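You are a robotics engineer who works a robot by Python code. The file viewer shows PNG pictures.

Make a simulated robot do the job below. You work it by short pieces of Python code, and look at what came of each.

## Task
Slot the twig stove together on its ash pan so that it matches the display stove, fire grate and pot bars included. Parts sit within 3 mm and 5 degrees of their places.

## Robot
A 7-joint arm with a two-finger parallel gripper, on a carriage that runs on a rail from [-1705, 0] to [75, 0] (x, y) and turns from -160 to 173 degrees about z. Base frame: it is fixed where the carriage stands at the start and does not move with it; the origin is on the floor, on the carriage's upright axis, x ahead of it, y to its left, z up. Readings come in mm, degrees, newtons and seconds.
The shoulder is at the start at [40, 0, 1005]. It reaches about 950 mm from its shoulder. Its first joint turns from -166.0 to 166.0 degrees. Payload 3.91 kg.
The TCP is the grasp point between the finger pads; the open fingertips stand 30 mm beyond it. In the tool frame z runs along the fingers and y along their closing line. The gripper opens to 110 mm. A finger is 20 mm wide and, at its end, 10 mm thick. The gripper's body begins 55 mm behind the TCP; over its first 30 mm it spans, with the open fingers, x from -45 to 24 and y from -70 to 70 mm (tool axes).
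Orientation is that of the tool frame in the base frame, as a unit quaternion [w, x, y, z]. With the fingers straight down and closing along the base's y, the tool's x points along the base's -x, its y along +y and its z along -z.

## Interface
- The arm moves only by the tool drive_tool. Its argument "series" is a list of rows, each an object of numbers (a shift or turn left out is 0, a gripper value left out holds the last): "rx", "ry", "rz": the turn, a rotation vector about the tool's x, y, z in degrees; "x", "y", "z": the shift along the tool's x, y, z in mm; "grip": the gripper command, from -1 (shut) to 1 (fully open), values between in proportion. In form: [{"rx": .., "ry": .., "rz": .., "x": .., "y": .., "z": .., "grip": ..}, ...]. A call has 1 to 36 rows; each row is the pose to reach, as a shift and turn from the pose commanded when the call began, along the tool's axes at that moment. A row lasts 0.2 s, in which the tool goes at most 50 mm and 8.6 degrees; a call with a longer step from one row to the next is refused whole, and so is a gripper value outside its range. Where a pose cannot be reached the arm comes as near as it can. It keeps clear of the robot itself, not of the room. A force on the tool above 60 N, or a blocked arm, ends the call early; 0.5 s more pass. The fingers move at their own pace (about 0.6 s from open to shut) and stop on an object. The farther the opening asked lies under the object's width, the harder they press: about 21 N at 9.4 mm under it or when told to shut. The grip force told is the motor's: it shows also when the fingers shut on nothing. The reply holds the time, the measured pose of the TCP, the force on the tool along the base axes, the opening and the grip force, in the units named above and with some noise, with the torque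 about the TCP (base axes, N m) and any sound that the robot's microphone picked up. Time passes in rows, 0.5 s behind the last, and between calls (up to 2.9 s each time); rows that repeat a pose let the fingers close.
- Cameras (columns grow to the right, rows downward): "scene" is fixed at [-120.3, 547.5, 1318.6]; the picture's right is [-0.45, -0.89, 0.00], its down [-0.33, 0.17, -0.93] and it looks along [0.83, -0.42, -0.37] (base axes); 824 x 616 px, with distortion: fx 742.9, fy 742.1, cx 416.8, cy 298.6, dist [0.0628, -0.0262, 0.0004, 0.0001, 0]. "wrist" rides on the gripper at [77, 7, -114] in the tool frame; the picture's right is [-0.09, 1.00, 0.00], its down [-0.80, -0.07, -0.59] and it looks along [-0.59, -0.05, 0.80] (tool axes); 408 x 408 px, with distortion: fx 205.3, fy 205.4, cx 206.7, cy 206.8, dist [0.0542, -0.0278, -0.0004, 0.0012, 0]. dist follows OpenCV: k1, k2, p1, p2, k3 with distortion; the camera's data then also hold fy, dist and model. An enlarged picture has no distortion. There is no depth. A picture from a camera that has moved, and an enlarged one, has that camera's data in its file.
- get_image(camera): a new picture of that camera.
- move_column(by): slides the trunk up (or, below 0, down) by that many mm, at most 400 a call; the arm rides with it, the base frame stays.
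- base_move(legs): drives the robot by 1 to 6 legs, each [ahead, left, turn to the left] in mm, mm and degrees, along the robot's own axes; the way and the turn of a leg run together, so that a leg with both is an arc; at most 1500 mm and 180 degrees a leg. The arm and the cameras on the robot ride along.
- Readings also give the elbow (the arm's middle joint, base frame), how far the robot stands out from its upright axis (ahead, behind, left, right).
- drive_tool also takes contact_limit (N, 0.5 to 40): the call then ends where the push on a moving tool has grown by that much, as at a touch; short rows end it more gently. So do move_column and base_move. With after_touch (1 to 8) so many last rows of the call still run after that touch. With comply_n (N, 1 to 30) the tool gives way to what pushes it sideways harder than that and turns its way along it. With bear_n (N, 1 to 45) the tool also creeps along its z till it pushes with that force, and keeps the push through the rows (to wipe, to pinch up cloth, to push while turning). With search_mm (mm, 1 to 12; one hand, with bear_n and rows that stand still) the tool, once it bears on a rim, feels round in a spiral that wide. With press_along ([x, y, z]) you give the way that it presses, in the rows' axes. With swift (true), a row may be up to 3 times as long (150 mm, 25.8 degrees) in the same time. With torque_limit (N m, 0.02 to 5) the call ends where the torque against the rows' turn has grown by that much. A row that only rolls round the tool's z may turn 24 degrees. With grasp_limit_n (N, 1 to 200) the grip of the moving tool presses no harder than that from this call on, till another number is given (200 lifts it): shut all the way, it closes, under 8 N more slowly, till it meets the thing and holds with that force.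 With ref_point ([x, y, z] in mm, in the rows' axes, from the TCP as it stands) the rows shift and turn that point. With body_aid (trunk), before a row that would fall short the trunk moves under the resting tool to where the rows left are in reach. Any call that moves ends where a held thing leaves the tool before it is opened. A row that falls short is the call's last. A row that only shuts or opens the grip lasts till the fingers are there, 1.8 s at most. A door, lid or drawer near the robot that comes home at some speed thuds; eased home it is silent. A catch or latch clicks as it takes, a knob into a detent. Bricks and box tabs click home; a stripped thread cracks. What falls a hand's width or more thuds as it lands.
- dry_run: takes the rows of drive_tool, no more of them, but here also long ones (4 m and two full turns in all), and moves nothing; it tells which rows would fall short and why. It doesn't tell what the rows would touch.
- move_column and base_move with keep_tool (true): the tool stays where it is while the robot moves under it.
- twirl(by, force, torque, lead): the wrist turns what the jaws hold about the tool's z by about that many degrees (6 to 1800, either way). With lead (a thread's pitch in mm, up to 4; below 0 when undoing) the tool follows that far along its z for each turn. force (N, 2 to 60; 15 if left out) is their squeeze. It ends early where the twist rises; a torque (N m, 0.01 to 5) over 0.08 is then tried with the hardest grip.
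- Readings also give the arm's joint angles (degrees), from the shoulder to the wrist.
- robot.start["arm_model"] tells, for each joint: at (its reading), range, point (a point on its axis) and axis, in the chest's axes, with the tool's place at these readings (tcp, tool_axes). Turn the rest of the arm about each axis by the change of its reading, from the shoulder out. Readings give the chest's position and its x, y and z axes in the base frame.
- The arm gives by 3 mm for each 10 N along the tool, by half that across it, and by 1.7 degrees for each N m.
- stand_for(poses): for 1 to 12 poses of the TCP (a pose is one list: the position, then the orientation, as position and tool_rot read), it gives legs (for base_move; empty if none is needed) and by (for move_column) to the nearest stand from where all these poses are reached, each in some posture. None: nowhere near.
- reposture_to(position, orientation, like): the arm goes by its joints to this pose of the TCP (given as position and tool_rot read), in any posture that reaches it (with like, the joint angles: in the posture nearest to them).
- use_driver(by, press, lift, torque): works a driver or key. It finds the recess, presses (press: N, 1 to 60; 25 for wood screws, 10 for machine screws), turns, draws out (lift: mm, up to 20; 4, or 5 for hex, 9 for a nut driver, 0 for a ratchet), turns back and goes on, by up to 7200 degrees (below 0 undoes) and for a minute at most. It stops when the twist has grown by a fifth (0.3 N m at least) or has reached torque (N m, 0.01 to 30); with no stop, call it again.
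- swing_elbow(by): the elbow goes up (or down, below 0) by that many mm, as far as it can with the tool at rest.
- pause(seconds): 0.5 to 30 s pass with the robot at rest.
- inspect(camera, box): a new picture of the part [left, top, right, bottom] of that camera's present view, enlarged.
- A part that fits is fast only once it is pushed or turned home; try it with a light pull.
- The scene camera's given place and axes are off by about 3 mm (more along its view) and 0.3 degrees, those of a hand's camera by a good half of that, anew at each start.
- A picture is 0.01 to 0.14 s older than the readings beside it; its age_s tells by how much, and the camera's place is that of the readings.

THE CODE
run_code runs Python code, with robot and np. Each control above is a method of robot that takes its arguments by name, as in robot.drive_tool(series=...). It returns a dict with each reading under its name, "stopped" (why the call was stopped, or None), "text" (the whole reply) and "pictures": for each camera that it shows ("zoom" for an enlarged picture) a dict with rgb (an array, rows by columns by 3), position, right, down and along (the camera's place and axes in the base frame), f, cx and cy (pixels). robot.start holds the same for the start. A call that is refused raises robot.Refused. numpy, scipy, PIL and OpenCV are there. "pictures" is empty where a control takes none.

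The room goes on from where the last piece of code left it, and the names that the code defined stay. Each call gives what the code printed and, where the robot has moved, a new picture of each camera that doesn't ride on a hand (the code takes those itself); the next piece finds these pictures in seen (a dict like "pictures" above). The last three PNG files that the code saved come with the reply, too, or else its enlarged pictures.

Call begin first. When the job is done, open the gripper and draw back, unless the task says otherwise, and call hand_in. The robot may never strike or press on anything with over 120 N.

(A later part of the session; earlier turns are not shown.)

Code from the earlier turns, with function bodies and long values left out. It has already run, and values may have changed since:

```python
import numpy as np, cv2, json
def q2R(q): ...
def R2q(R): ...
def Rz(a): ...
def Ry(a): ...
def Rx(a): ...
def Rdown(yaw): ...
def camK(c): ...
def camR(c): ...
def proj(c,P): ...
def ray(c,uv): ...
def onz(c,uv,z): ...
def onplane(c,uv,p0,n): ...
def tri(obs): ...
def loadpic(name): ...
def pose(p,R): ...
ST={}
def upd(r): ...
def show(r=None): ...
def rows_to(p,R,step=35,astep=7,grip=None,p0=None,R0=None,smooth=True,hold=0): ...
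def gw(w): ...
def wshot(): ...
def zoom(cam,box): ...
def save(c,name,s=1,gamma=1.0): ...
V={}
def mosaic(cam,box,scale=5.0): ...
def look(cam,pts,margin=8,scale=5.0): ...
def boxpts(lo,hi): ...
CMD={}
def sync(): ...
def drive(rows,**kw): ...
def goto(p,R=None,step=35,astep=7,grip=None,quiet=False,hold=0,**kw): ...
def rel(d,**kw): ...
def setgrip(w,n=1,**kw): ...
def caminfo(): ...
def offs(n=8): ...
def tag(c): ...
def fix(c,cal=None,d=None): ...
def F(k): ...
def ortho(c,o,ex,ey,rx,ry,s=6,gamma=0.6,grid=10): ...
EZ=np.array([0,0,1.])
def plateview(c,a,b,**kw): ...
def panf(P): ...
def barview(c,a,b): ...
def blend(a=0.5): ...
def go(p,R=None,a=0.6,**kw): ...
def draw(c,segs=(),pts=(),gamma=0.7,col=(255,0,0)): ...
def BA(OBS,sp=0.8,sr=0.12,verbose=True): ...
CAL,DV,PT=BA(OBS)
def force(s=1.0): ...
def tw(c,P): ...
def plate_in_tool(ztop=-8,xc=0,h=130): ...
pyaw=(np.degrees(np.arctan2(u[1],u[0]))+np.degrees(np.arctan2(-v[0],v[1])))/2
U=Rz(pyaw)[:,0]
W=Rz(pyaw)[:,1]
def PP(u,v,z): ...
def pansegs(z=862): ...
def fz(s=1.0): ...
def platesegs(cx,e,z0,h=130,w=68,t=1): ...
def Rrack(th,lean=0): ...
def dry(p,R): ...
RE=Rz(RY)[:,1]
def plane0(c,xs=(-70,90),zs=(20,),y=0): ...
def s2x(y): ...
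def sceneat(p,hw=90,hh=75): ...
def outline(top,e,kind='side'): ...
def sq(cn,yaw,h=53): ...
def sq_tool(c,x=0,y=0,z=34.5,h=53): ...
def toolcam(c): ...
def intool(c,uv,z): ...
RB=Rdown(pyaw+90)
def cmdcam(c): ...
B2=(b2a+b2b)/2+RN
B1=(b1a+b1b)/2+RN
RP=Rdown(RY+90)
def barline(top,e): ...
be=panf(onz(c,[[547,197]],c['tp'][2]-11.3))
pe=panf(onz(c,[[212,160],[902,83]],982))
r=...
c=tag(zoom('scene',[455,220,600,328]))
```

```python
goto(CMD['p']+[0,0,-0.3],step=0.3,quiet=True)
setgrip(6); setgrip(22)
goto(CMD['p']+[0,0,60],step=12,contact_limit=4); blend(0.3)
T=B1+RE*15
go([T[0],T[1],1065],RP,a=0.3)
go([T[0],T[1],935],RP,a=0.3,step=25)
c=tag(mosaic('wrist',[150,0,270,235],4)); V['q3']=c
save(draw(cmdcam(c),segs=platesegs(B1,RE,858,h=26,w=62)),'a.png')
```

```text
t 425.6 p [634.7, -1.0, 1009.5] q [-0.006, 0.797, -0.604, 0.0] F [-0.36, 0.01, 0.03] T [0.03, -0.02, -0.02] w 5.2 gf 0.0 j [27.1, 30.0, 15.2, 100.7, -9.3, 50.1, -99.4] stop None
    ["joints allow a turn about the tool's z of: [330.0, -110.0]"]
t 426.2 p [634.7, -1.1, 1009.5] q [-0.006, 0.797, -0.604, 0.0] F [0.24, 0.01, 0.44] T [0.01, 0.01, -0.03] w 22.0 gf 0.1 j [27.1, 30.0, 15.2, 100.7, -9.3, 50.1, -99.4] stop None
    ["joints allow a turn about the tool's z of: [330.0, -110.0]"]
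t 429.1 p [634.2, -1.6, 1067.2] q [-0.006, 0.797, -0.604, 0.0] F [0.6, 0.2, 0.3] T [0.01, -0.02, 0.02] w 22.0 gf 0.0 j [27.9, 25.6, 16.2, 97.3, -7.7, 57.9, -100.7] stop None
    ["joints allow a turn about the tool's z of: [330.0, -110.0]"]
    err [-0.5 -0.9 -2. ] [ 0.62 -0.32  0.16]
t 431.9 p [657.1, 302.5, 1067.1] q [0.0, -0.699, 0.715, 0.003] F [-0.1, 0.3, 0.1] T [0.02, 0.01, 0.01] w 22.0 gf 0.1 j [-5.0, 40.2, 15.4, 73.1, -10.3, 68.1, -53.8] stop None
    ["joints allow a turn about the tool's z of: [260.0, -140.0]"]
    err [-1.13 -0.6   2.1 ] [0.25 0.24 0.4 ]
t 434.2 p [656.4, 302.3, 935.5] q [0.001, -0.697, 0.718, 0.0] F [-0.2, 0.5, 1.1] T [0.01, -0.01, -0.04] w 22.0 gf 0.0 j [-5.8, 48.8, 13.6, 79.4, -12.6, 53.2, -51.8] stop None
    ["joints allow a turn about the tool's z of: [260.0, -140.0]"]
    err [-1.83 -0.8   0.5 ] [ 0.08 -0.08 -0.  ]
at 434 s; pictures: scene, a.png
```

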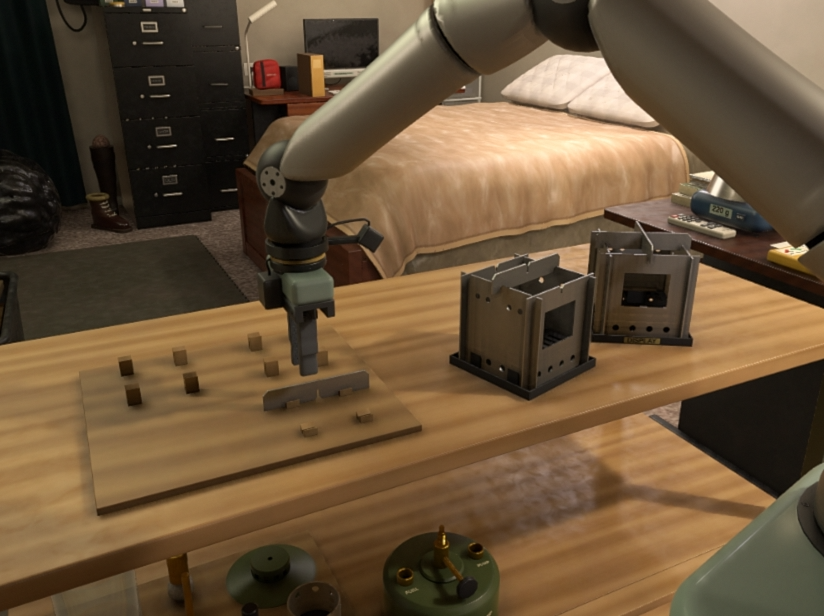

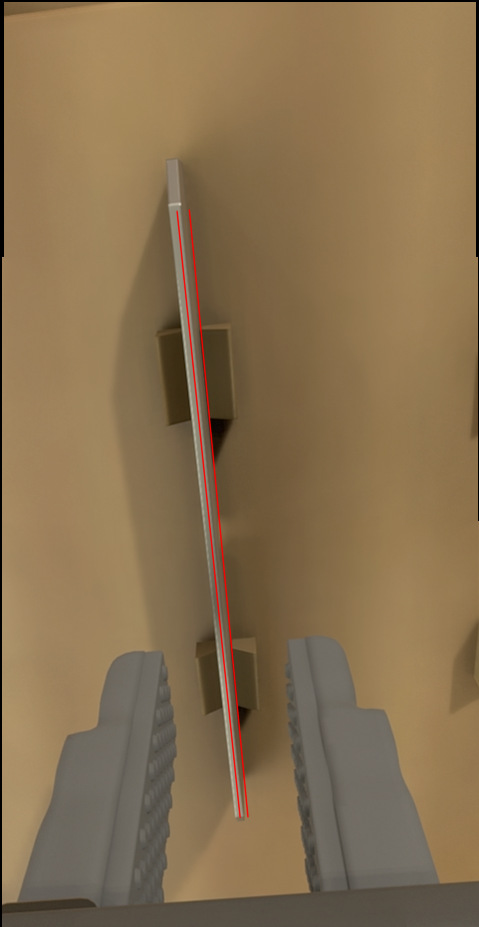

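```python
go([T[0]+1.0,T[1]-0.8,898],RP,a=0.25,step=8,contact_limit=5)
setgrip(10); setgrip(0); print(force(1.5),ST['r']['torque'])
goto(CMD['p']+[0,0,20],step=5,contact_limit=8); print(force(1.5),ST['r']['torque'])
go([T[0],T[1],1075],RP,a=0.25,step=30,quiet=True)
RU=Rdown(pyaw)
go(PP(15,0,1075),RU,a=0.3,step=30)
go(PP(15,0,1055),RU,a=0.3,step=8)
go(PP(15,0,1042),RU,a=0.25,step=5,contact_limit=3)
c=tag(mosaic('wrist',[60,10,350,235],4)); V['q4']=c
save(c,'a.png',1,0.6)
c=tag(zoom('scene',[455,210,600,318])); V['sq4']=c
save(draw(fix(c),segs=barline(PP(0,1,1028),U)+barline(PP(-1,0,998),W),gamma=0.6),'b.png',1.4)
```

```text
t 436.3 p [659.2, 302.6, 896.9] q [0.001, -0.697, 0.718, 0.0] F [-0.9, -0.4, -0.5] T [-0.01, -0.01, 0.0] w 22.0 gf 0.0 j [-6.1, 52.4, 12.9, 79.2, -13.3, 49.8, -51.5] stop None
    ["joints allow a turn about the tool's z of: [260.0, -140.0]"]
    err [-0.03  0.3  -1.1 ] [ 0.08 -0.08 -0.  ]
t 436.8 p [659.2, 302.6, 896.9] q [0.001, -0.697, 0.718, 0.0] F [-0.03, -0.01, 0.07] T [-0.03, 0.0, 0.04] w 10.2 gf 0.1 j [-6.1, 52.4, 12.9, 79.2, -13.3, 49.8, -51.5] stop None
    ["joints allow a turn about the tool's z of: [260.0, -140.0]"]
t 437.4 p [659.1, 302.6, 896.8] q [0.001, -0.697, 0.718, 0.0] F [-0.29, 0.19, -0.25] T [0.02, -0.01, 0.02] w 1.4 gf 20.8 j [-6.1, 52.4, 12.9, 79.2, -13.3, 49.8, -51.5] stop None
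    ["joints allow a turn about the tool's z of: [260.0, -140.0]"]
[-0.36  0.01  0.09] [0.0, 0.05, 0.02]
t 440.6 p [659.2, 301.9, 916.7] q [0.001, -0.697, 0.718, 0.0] F [0.5, -0.4, -0.2] T [0.03, 0.0, 0.02] w 1.5 gf 21.0 j [-5.9, 50.6, 13.3, 79.2, -13.0, 51.7, -51.7] stop None
    ["joints allow a turn about the tool's z of: [260.0, -140.0]"]
    err [-0.03 -0.47 -1.02] [ 0.06 -0.06 -0.  ]
[-0.17 -0.1  -0.46] [0.0, -0.03, 0.02]
t 447.6 p [647.8, 2.9, 1074.7] q [-0.001, -0.136, 0.991, -0.001] F [-0.8, 0.7, -0.5] T [0.0, 0.02, 0.02] w 1.5 gf 21.2 j [12.4, 26.4, -3.2, 93.5, 1.5, 60.1, -17.5] stop None
    ["joints allow a turn about the tool's z of: [230.0, -200.0]"]
    err [-0.41 -0.57 -0.3 ] [-0.13  0.1  -0.  ]
t 449.1 p [648.2, 2.8, 1054.7] q [-0.001, -0.137, 0.991, -0.001] F [-0.4, -0.1, -0.4] T [0.0, 0.0, 0.04] w 1.5 gf 20.9 j [12.4, 27.8, -3.1, 94.7, 1.6, 57.5, -17.6] stop None
    ["joints allow a turn about the tool's z of: [230.0, -200.0]"]
    err [-0.01 -0.67 -0.3 ] [-0.13  0.1   0.11]
t 450.6 p [648.7, 3.5, 1041.6] q [-0.001, -0.137, 0.991, -0.001] F [0.4, -0.8, -1.1] T [0.02, -0.02, -0.01] w 1.5 gf 21.0 j [12.4, 28.8, -3.1, 95.4, 1.6, 55.9, -17.5] stop None
    ["joints allow a turn about the tool's z of: [230.0, -200.0]"]
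    err [ 0.49  0.03 -0.4 ] [-0.13  0.1   0.11]
at 451 s; pictures: scene, a.png, b.png
```

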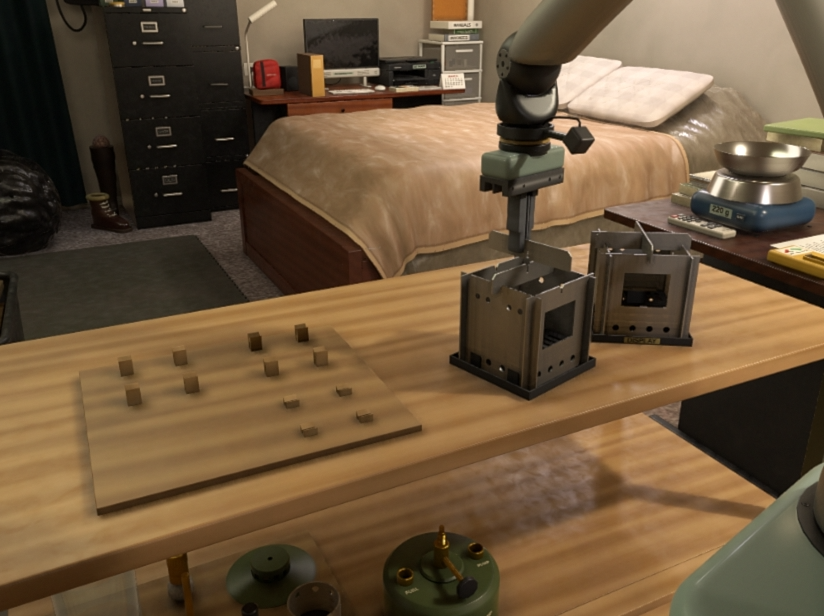

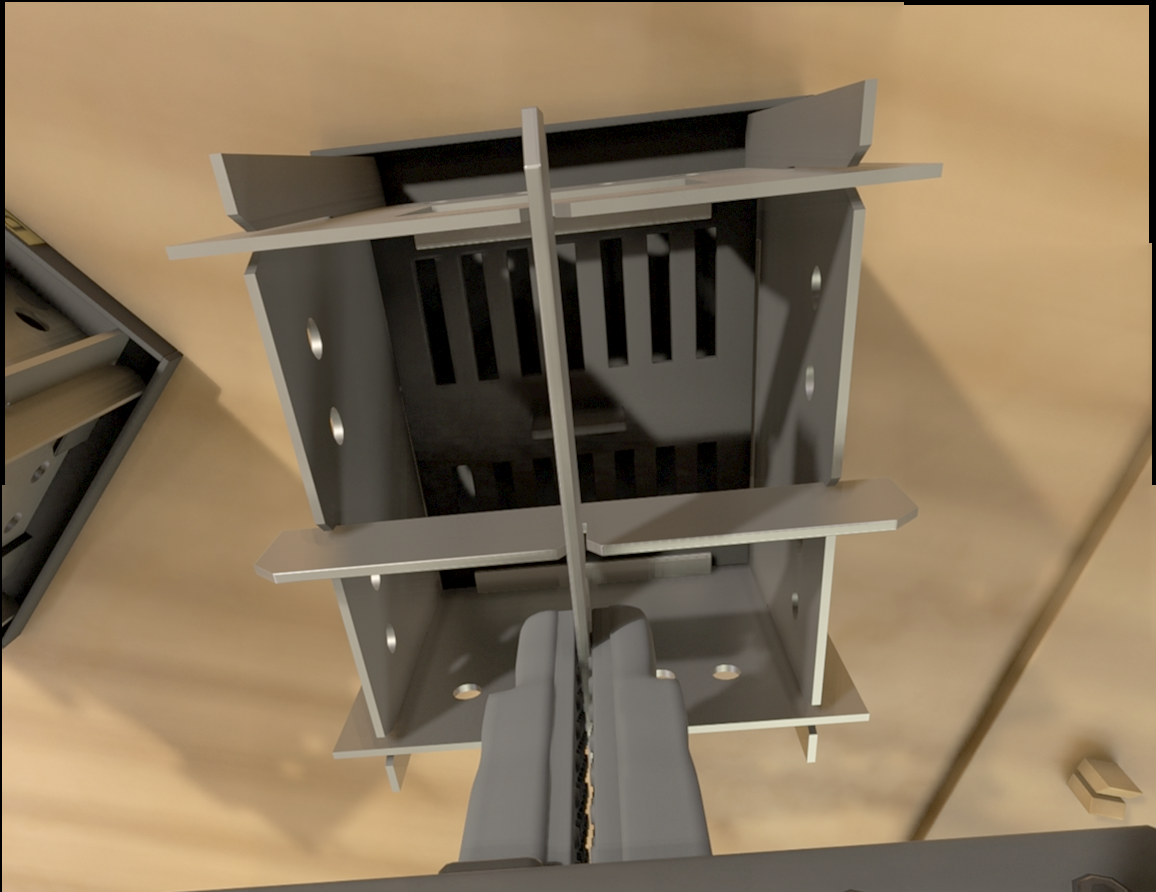

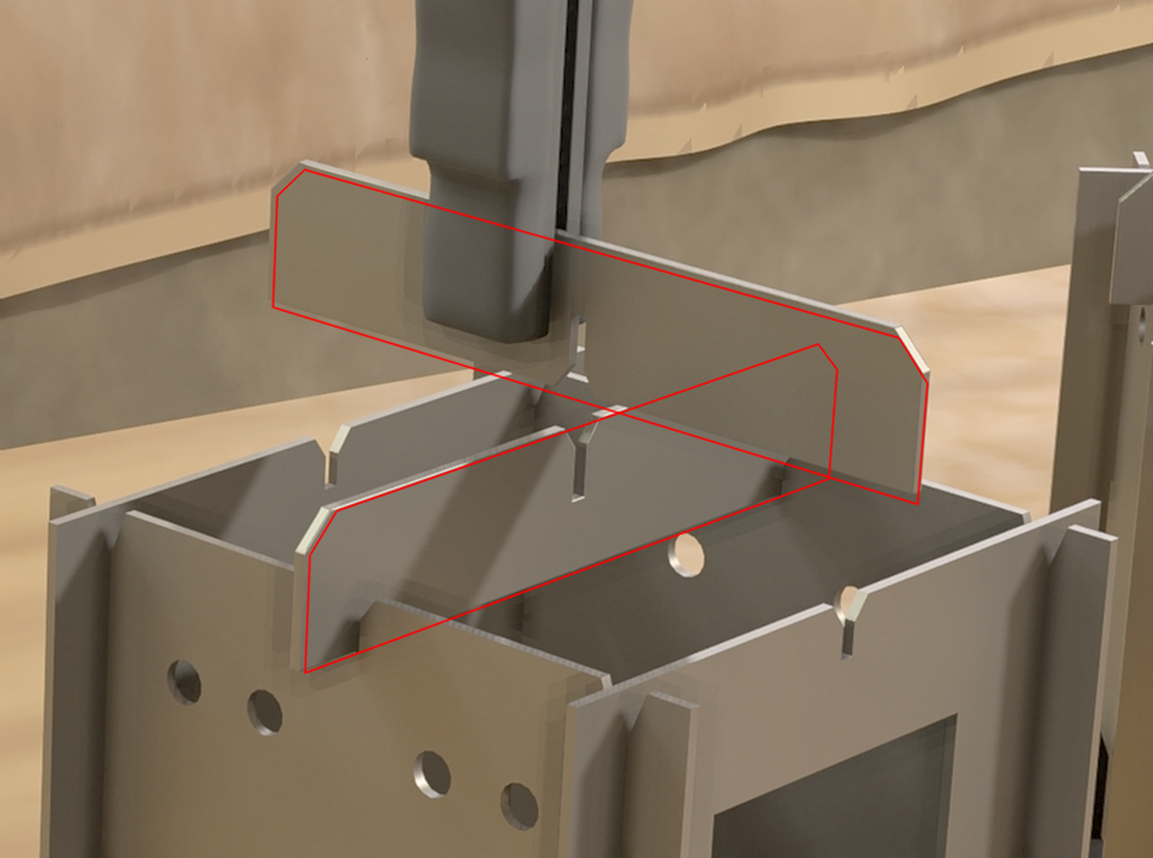

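```python
c=fix(V['q4']); zt=c['tp'][2]
print('TCP',panf(c['tp']))
print('held bar chamfer start',panf(onz(c,[[533,167]],zt-13)),'end',panf(onz(c,[[530,111]],zt-19)))
print('lower bar top ends',panf(onz(c,[[275,578],[896,525]],998)))
print('door ends',panf(onz(c,[[168,254],[942,170]],982)),'back ends',panf(onz(c,[[334,754],[868,717]],982)))
print('side ends',panf(onz(c,[[215,155],[871,81]],982)))
```

```text
TCP [[  15.48   -0.11 1041.6 ]]
held bar chamfer start [[ -62.     -0.24 1028.6 ]] end [[ -67.7   -0.2 1022.6]]
lower bar top ends [[ -0.37 -62.3  998.  ]
 [ -0.11  61.35 998.  ]]
door ends [[-55.54 -69.18 982.  ]
 [-55.45  66.63 982.  ]] back ends [[ 53.66 -68.97 982.  ]
 [ 54.67  66.31 982.  ]]
side ends [[-68.53 -55.8  982.  ]
 [-68.31  53.28 982.  ]]
at 451 s; pictures: none, as the robot has not moved
```

```python
r=goto(CMD['p']-0.8*W-0.4*U+[0,0,-3],step=1.5,contact_limit=2.5,quiet=True); fz()
for dz,st in ((-12,1.0),(-12,1.0),(-8,0.6)):
    r=goto(CMD['p']+[0,0,dz],step=st,contact_limit=3,quiet=True); f=fz()
    if r['stopped']: break
c=tag(zoom('scene',[455,210,600,318]))
save(draw(fix(c),segs=barline(PP(0,1,998),U),gamma=0.6),'b.png',1.4)
```

```text
uvz [  14.55   -0.47 1039.9 ] F(u,v,z) [-0.1  -0.27 -0.79] T [0.02, -0.01, 0.02]
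   uvz [  15.98   -0.56 1027.9 ] F(u,v,z) [ 0.   -0.09 -0.81] T [0.0, 0.0, -0.01]
   uvz [  15.34   -1.   1015.9 ] F(u,v,z) [ 0.06  0.37 -0.21] T [0.0, 0.01, -0.01]
t 464.5 p [648.5, 4.2, 1011.5] q [0.0, -0.137, 0.991, -0.001] F [-0.8, 0.2, 0.3] T [0.01, 0.0, 0.03] w 1.5 gf 20.8 j [12.5, 31.1, -3.0, 97.2, 1.8, 51.7, -17.8] stop stopped in row 13: the force on the tool changed by as much as was asked; the commanded pose now lies on the row's line, as far along as the tool got
    ["joints allow a turn about the tool's z of: [230.0, -200.0]", "stopped in row 13: the force on the tool changed by as much as was asked; the commanded pose now lies on the row's line, as far along as the tool got"]
    err [0.34 1.6  4.6 ] [-0.08 -0.04  0.08]
   uvz [  15.48    0.62 1011.5 ] F(u,v,z) [-0.21 -0.08  0.1 ] T [0.01, -0.04, 0.01]
at 466 s; pictures: scene, b.png
```

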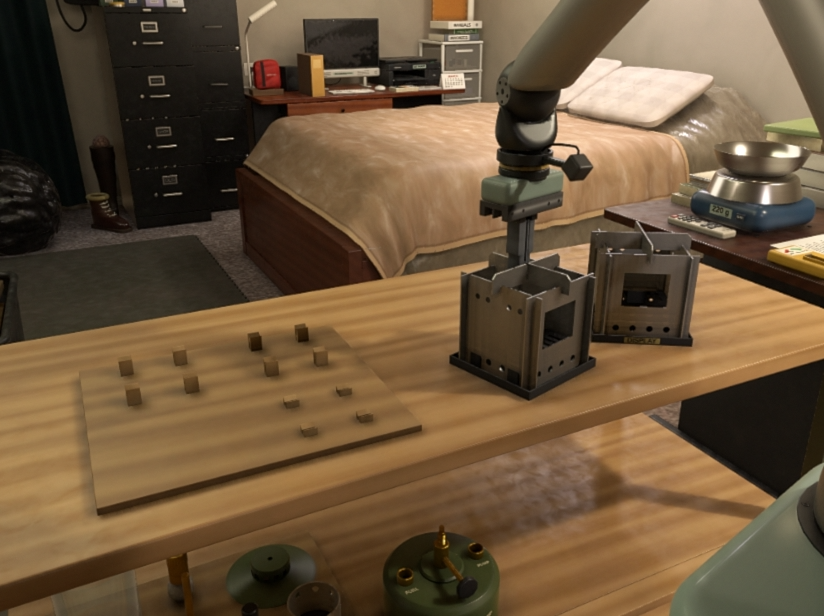

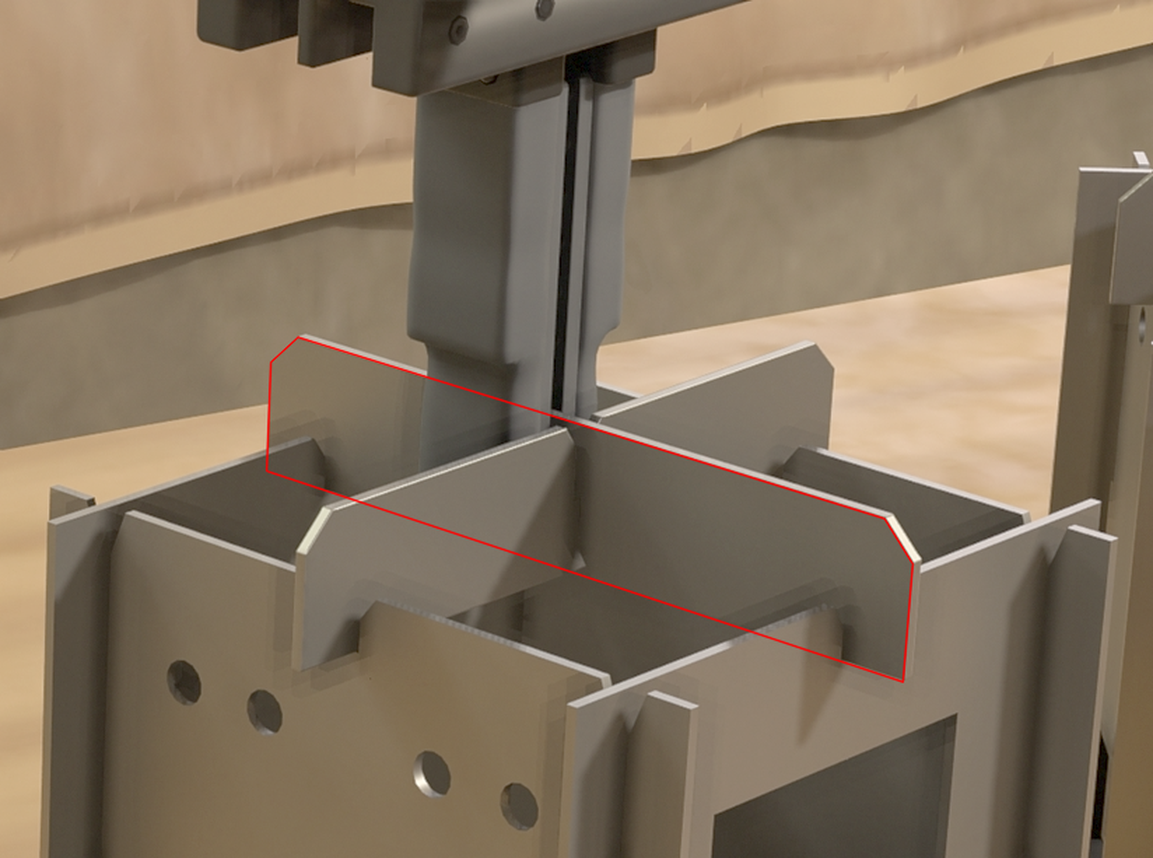

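```python
setgrip(6); setgrip(22)
goto(CMD['p']+[0,0,70],step=12,contact_limit=4); blend(0.3)
go(PP(35,0,1100),RU,a=0.3)
c=tag(mosaic('wrist',[110,10,290,190],5)); V['fin']=c
im1=ortho(fix(c),PP(0,0,982),-W,U,(-78,78),(-78,78),s=4.5,gamma=0.5)
o=(PT['dfL']+PT['dfR'])/2; e=PT['dfR']-PT['dfL']; e[2]=0; e/=np.linalg.norm(e); n=np.cross(EZ,e); dc=o+n*56; dc[2]=982
dyaw=np.degrees(np.arctan2(n[1],n[0]))
go([dc[0]+35*n[0],dc[1]+35*n[1],1100],Rdown(dyaw),a=0.3)
c=tag(mosaic('wrist',[110,10,290,190],5)); V['find']=c
im2=ortho(fix(c),dc,e,n,(-78,78),(-78,78),s=4.5,gamma=0.5)
save(np.hstack([im1,im2]),'a.png')
```

```text
t 466.1 p [648.5, 4.2, 1011.5] q [0.0, -0.137, 0.991, -0.001] F [0.2, 0.03, -0.01] T [0.0, 0.01, 0.02] w 7.0 gf 0.0 j [12.5, 31.1, -3.0, 97.2, 1.8, 51.7, -17.8] stop None
    ["joints allow a turn about the tool's z of: [230.0, -200.0]"]
t 466.6 p [648.6, 4.2, 1011.5] q [0.0, -0.137, 0.991, -0.001] F [-0.01, -0.18, 0.18] T [0.02, 0.01, -0.02] w 21.7 gf 0.0 j [12.5, 31.1, -3.0, 97.2, 1.8, 51.7, -17.8] stop None
    ["joints allow a turn about the tool's z of: [230.0, -200.0]"]
t 469.9 p [647.5, 4.2, 1081.4] q [0.0, -0.137, 0.991, -0.001] F [0.3, -0.8, 0.8] T [-0.03, 0.01, -0.01] w 21.7 gf 0.1 j [12.4, 26.1, -3.1, 93.1, 1.5, 60.8, -17.5] stop None
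    ["joints allow a turn about the tool's z of: [230.0, -200.0]"]
    err [-1.   0.  -0.1] [0. 0. 0.]
t 470.6 p [667.5, 8.6, 1100.6] q [0.0, -0.137, 0.991, -0.001] F [1.0, -0.1, 0.6] T [-0.02, -0.03, 0.01] w 21.7 gf 0.1 j [12.0, 27.9, -3.0, 86.9, 1.4, 65.3, -16.9] stop None
    ["joints allow a turn about the tool's z of: [230.0, -200.0]"]
    err [ 0.03 -0.26  0.6 ] [-0.11 -0.02  0.11]
t 473.1 p [699.4, -250.6, 1099.2] q [-0.003, 0.281, 0.96, 0.003] F [0.1, 0.0, 0.3] T [0.05, 0.01, -0.01] w 21.7 gf 0.1 j [30.2, 42.9, -15.1, 62.6, 10.8, 76.0, 2.7] stop None
    ["joints allow a turn about the tool's z of: [190.0, -190.0]"]
    err [ 0.37 -0.87 -0.8 ] [ 0.43  0.23 -0.01]
at 473 s; pictures: scene, a.png
```

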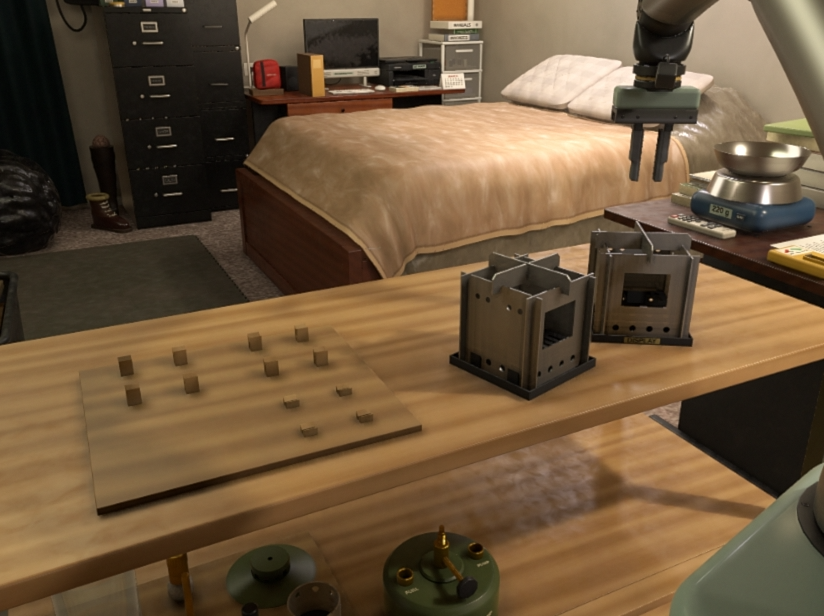

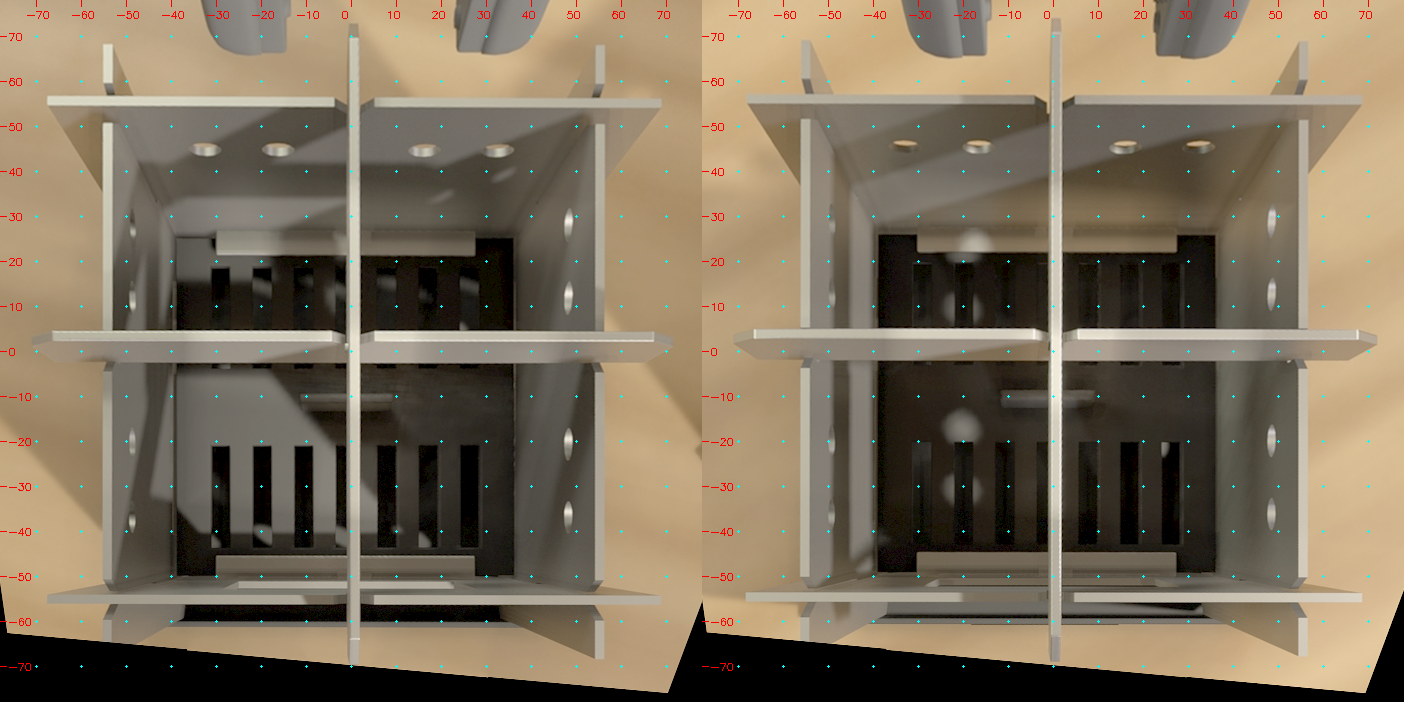

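```python
go([480,-60,1200],Rdown(0),a=0.3,grip=1.0)
r=upd(robot.pause(seconds=3)); show(r)
c=tag(zoom('scene',[435,205,715,410]))
save(draw(fix(c),segs=pansegs(),gamma=0.65),'b.png',1.5)
```

```text
t 476.0 p [480.4, -60.6, 1198.5] q [0.002, 0.003, 1.0, 0.0] F [0.8, -0.5, -0.3] T [0.01, -0.01, -0.02] w 110.0 gf 0.1 j [16.8, -2.8, -7.9, 111.9, -0.3, 70.7, -10.2] stop None
    ["joints allow a turn about the tool's z of: [180.0, -160.0]"]
    err [ 0.4 -0.6 -1.5] [ 0.   -0.23 -0.34]
t 479.0 p [480.3, -61.0, 1198.8] q [0.002, 0.004, 1.0, 0.001] F [0.22, -0.15, -0.1] T [0.04, 0.03, 0.01] w 110.0 gf 0.0 j [16.8, -2.8, -8.0, 111.8, -0.3, 70.8, -10.2] stop None
at 479 s; pictures: scene, b.png
```

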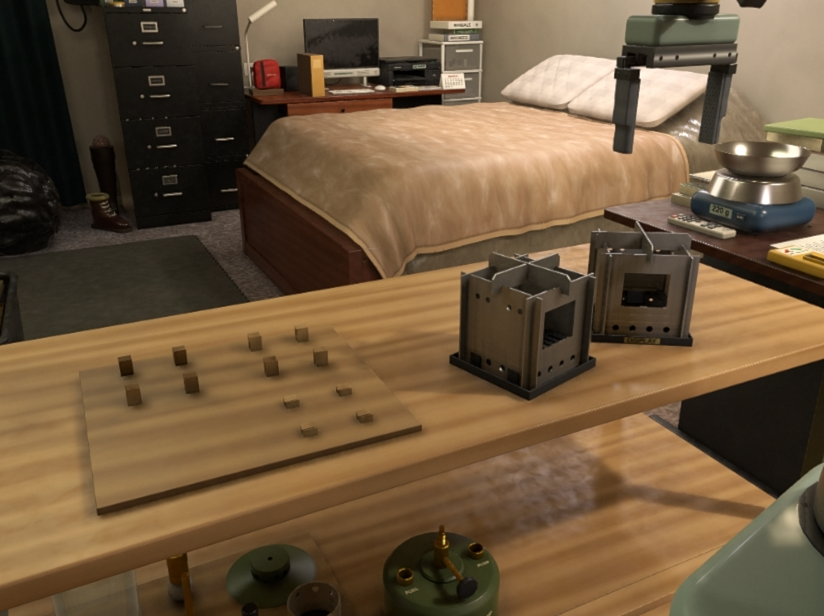

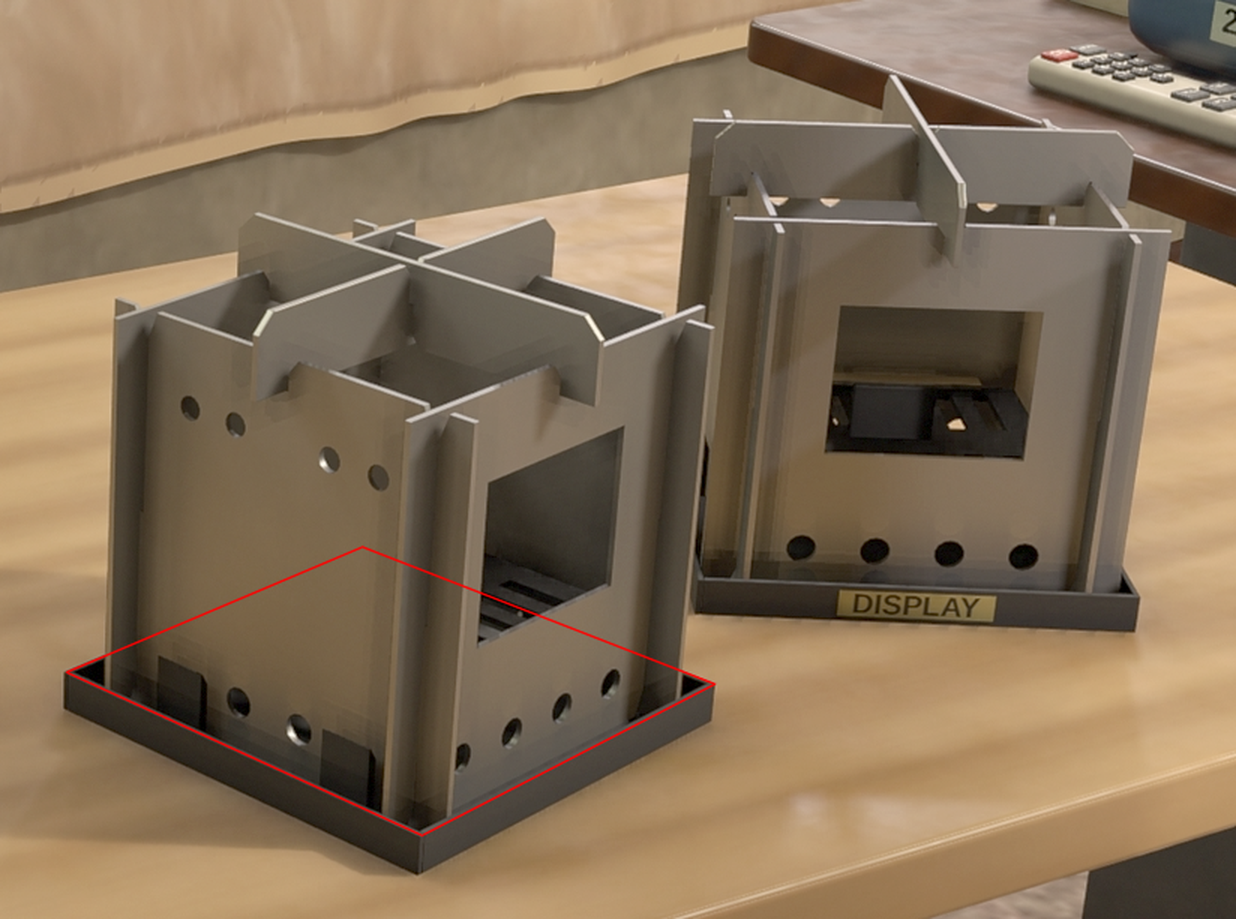

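Request:
hand_in()

```text
Handed in.
```

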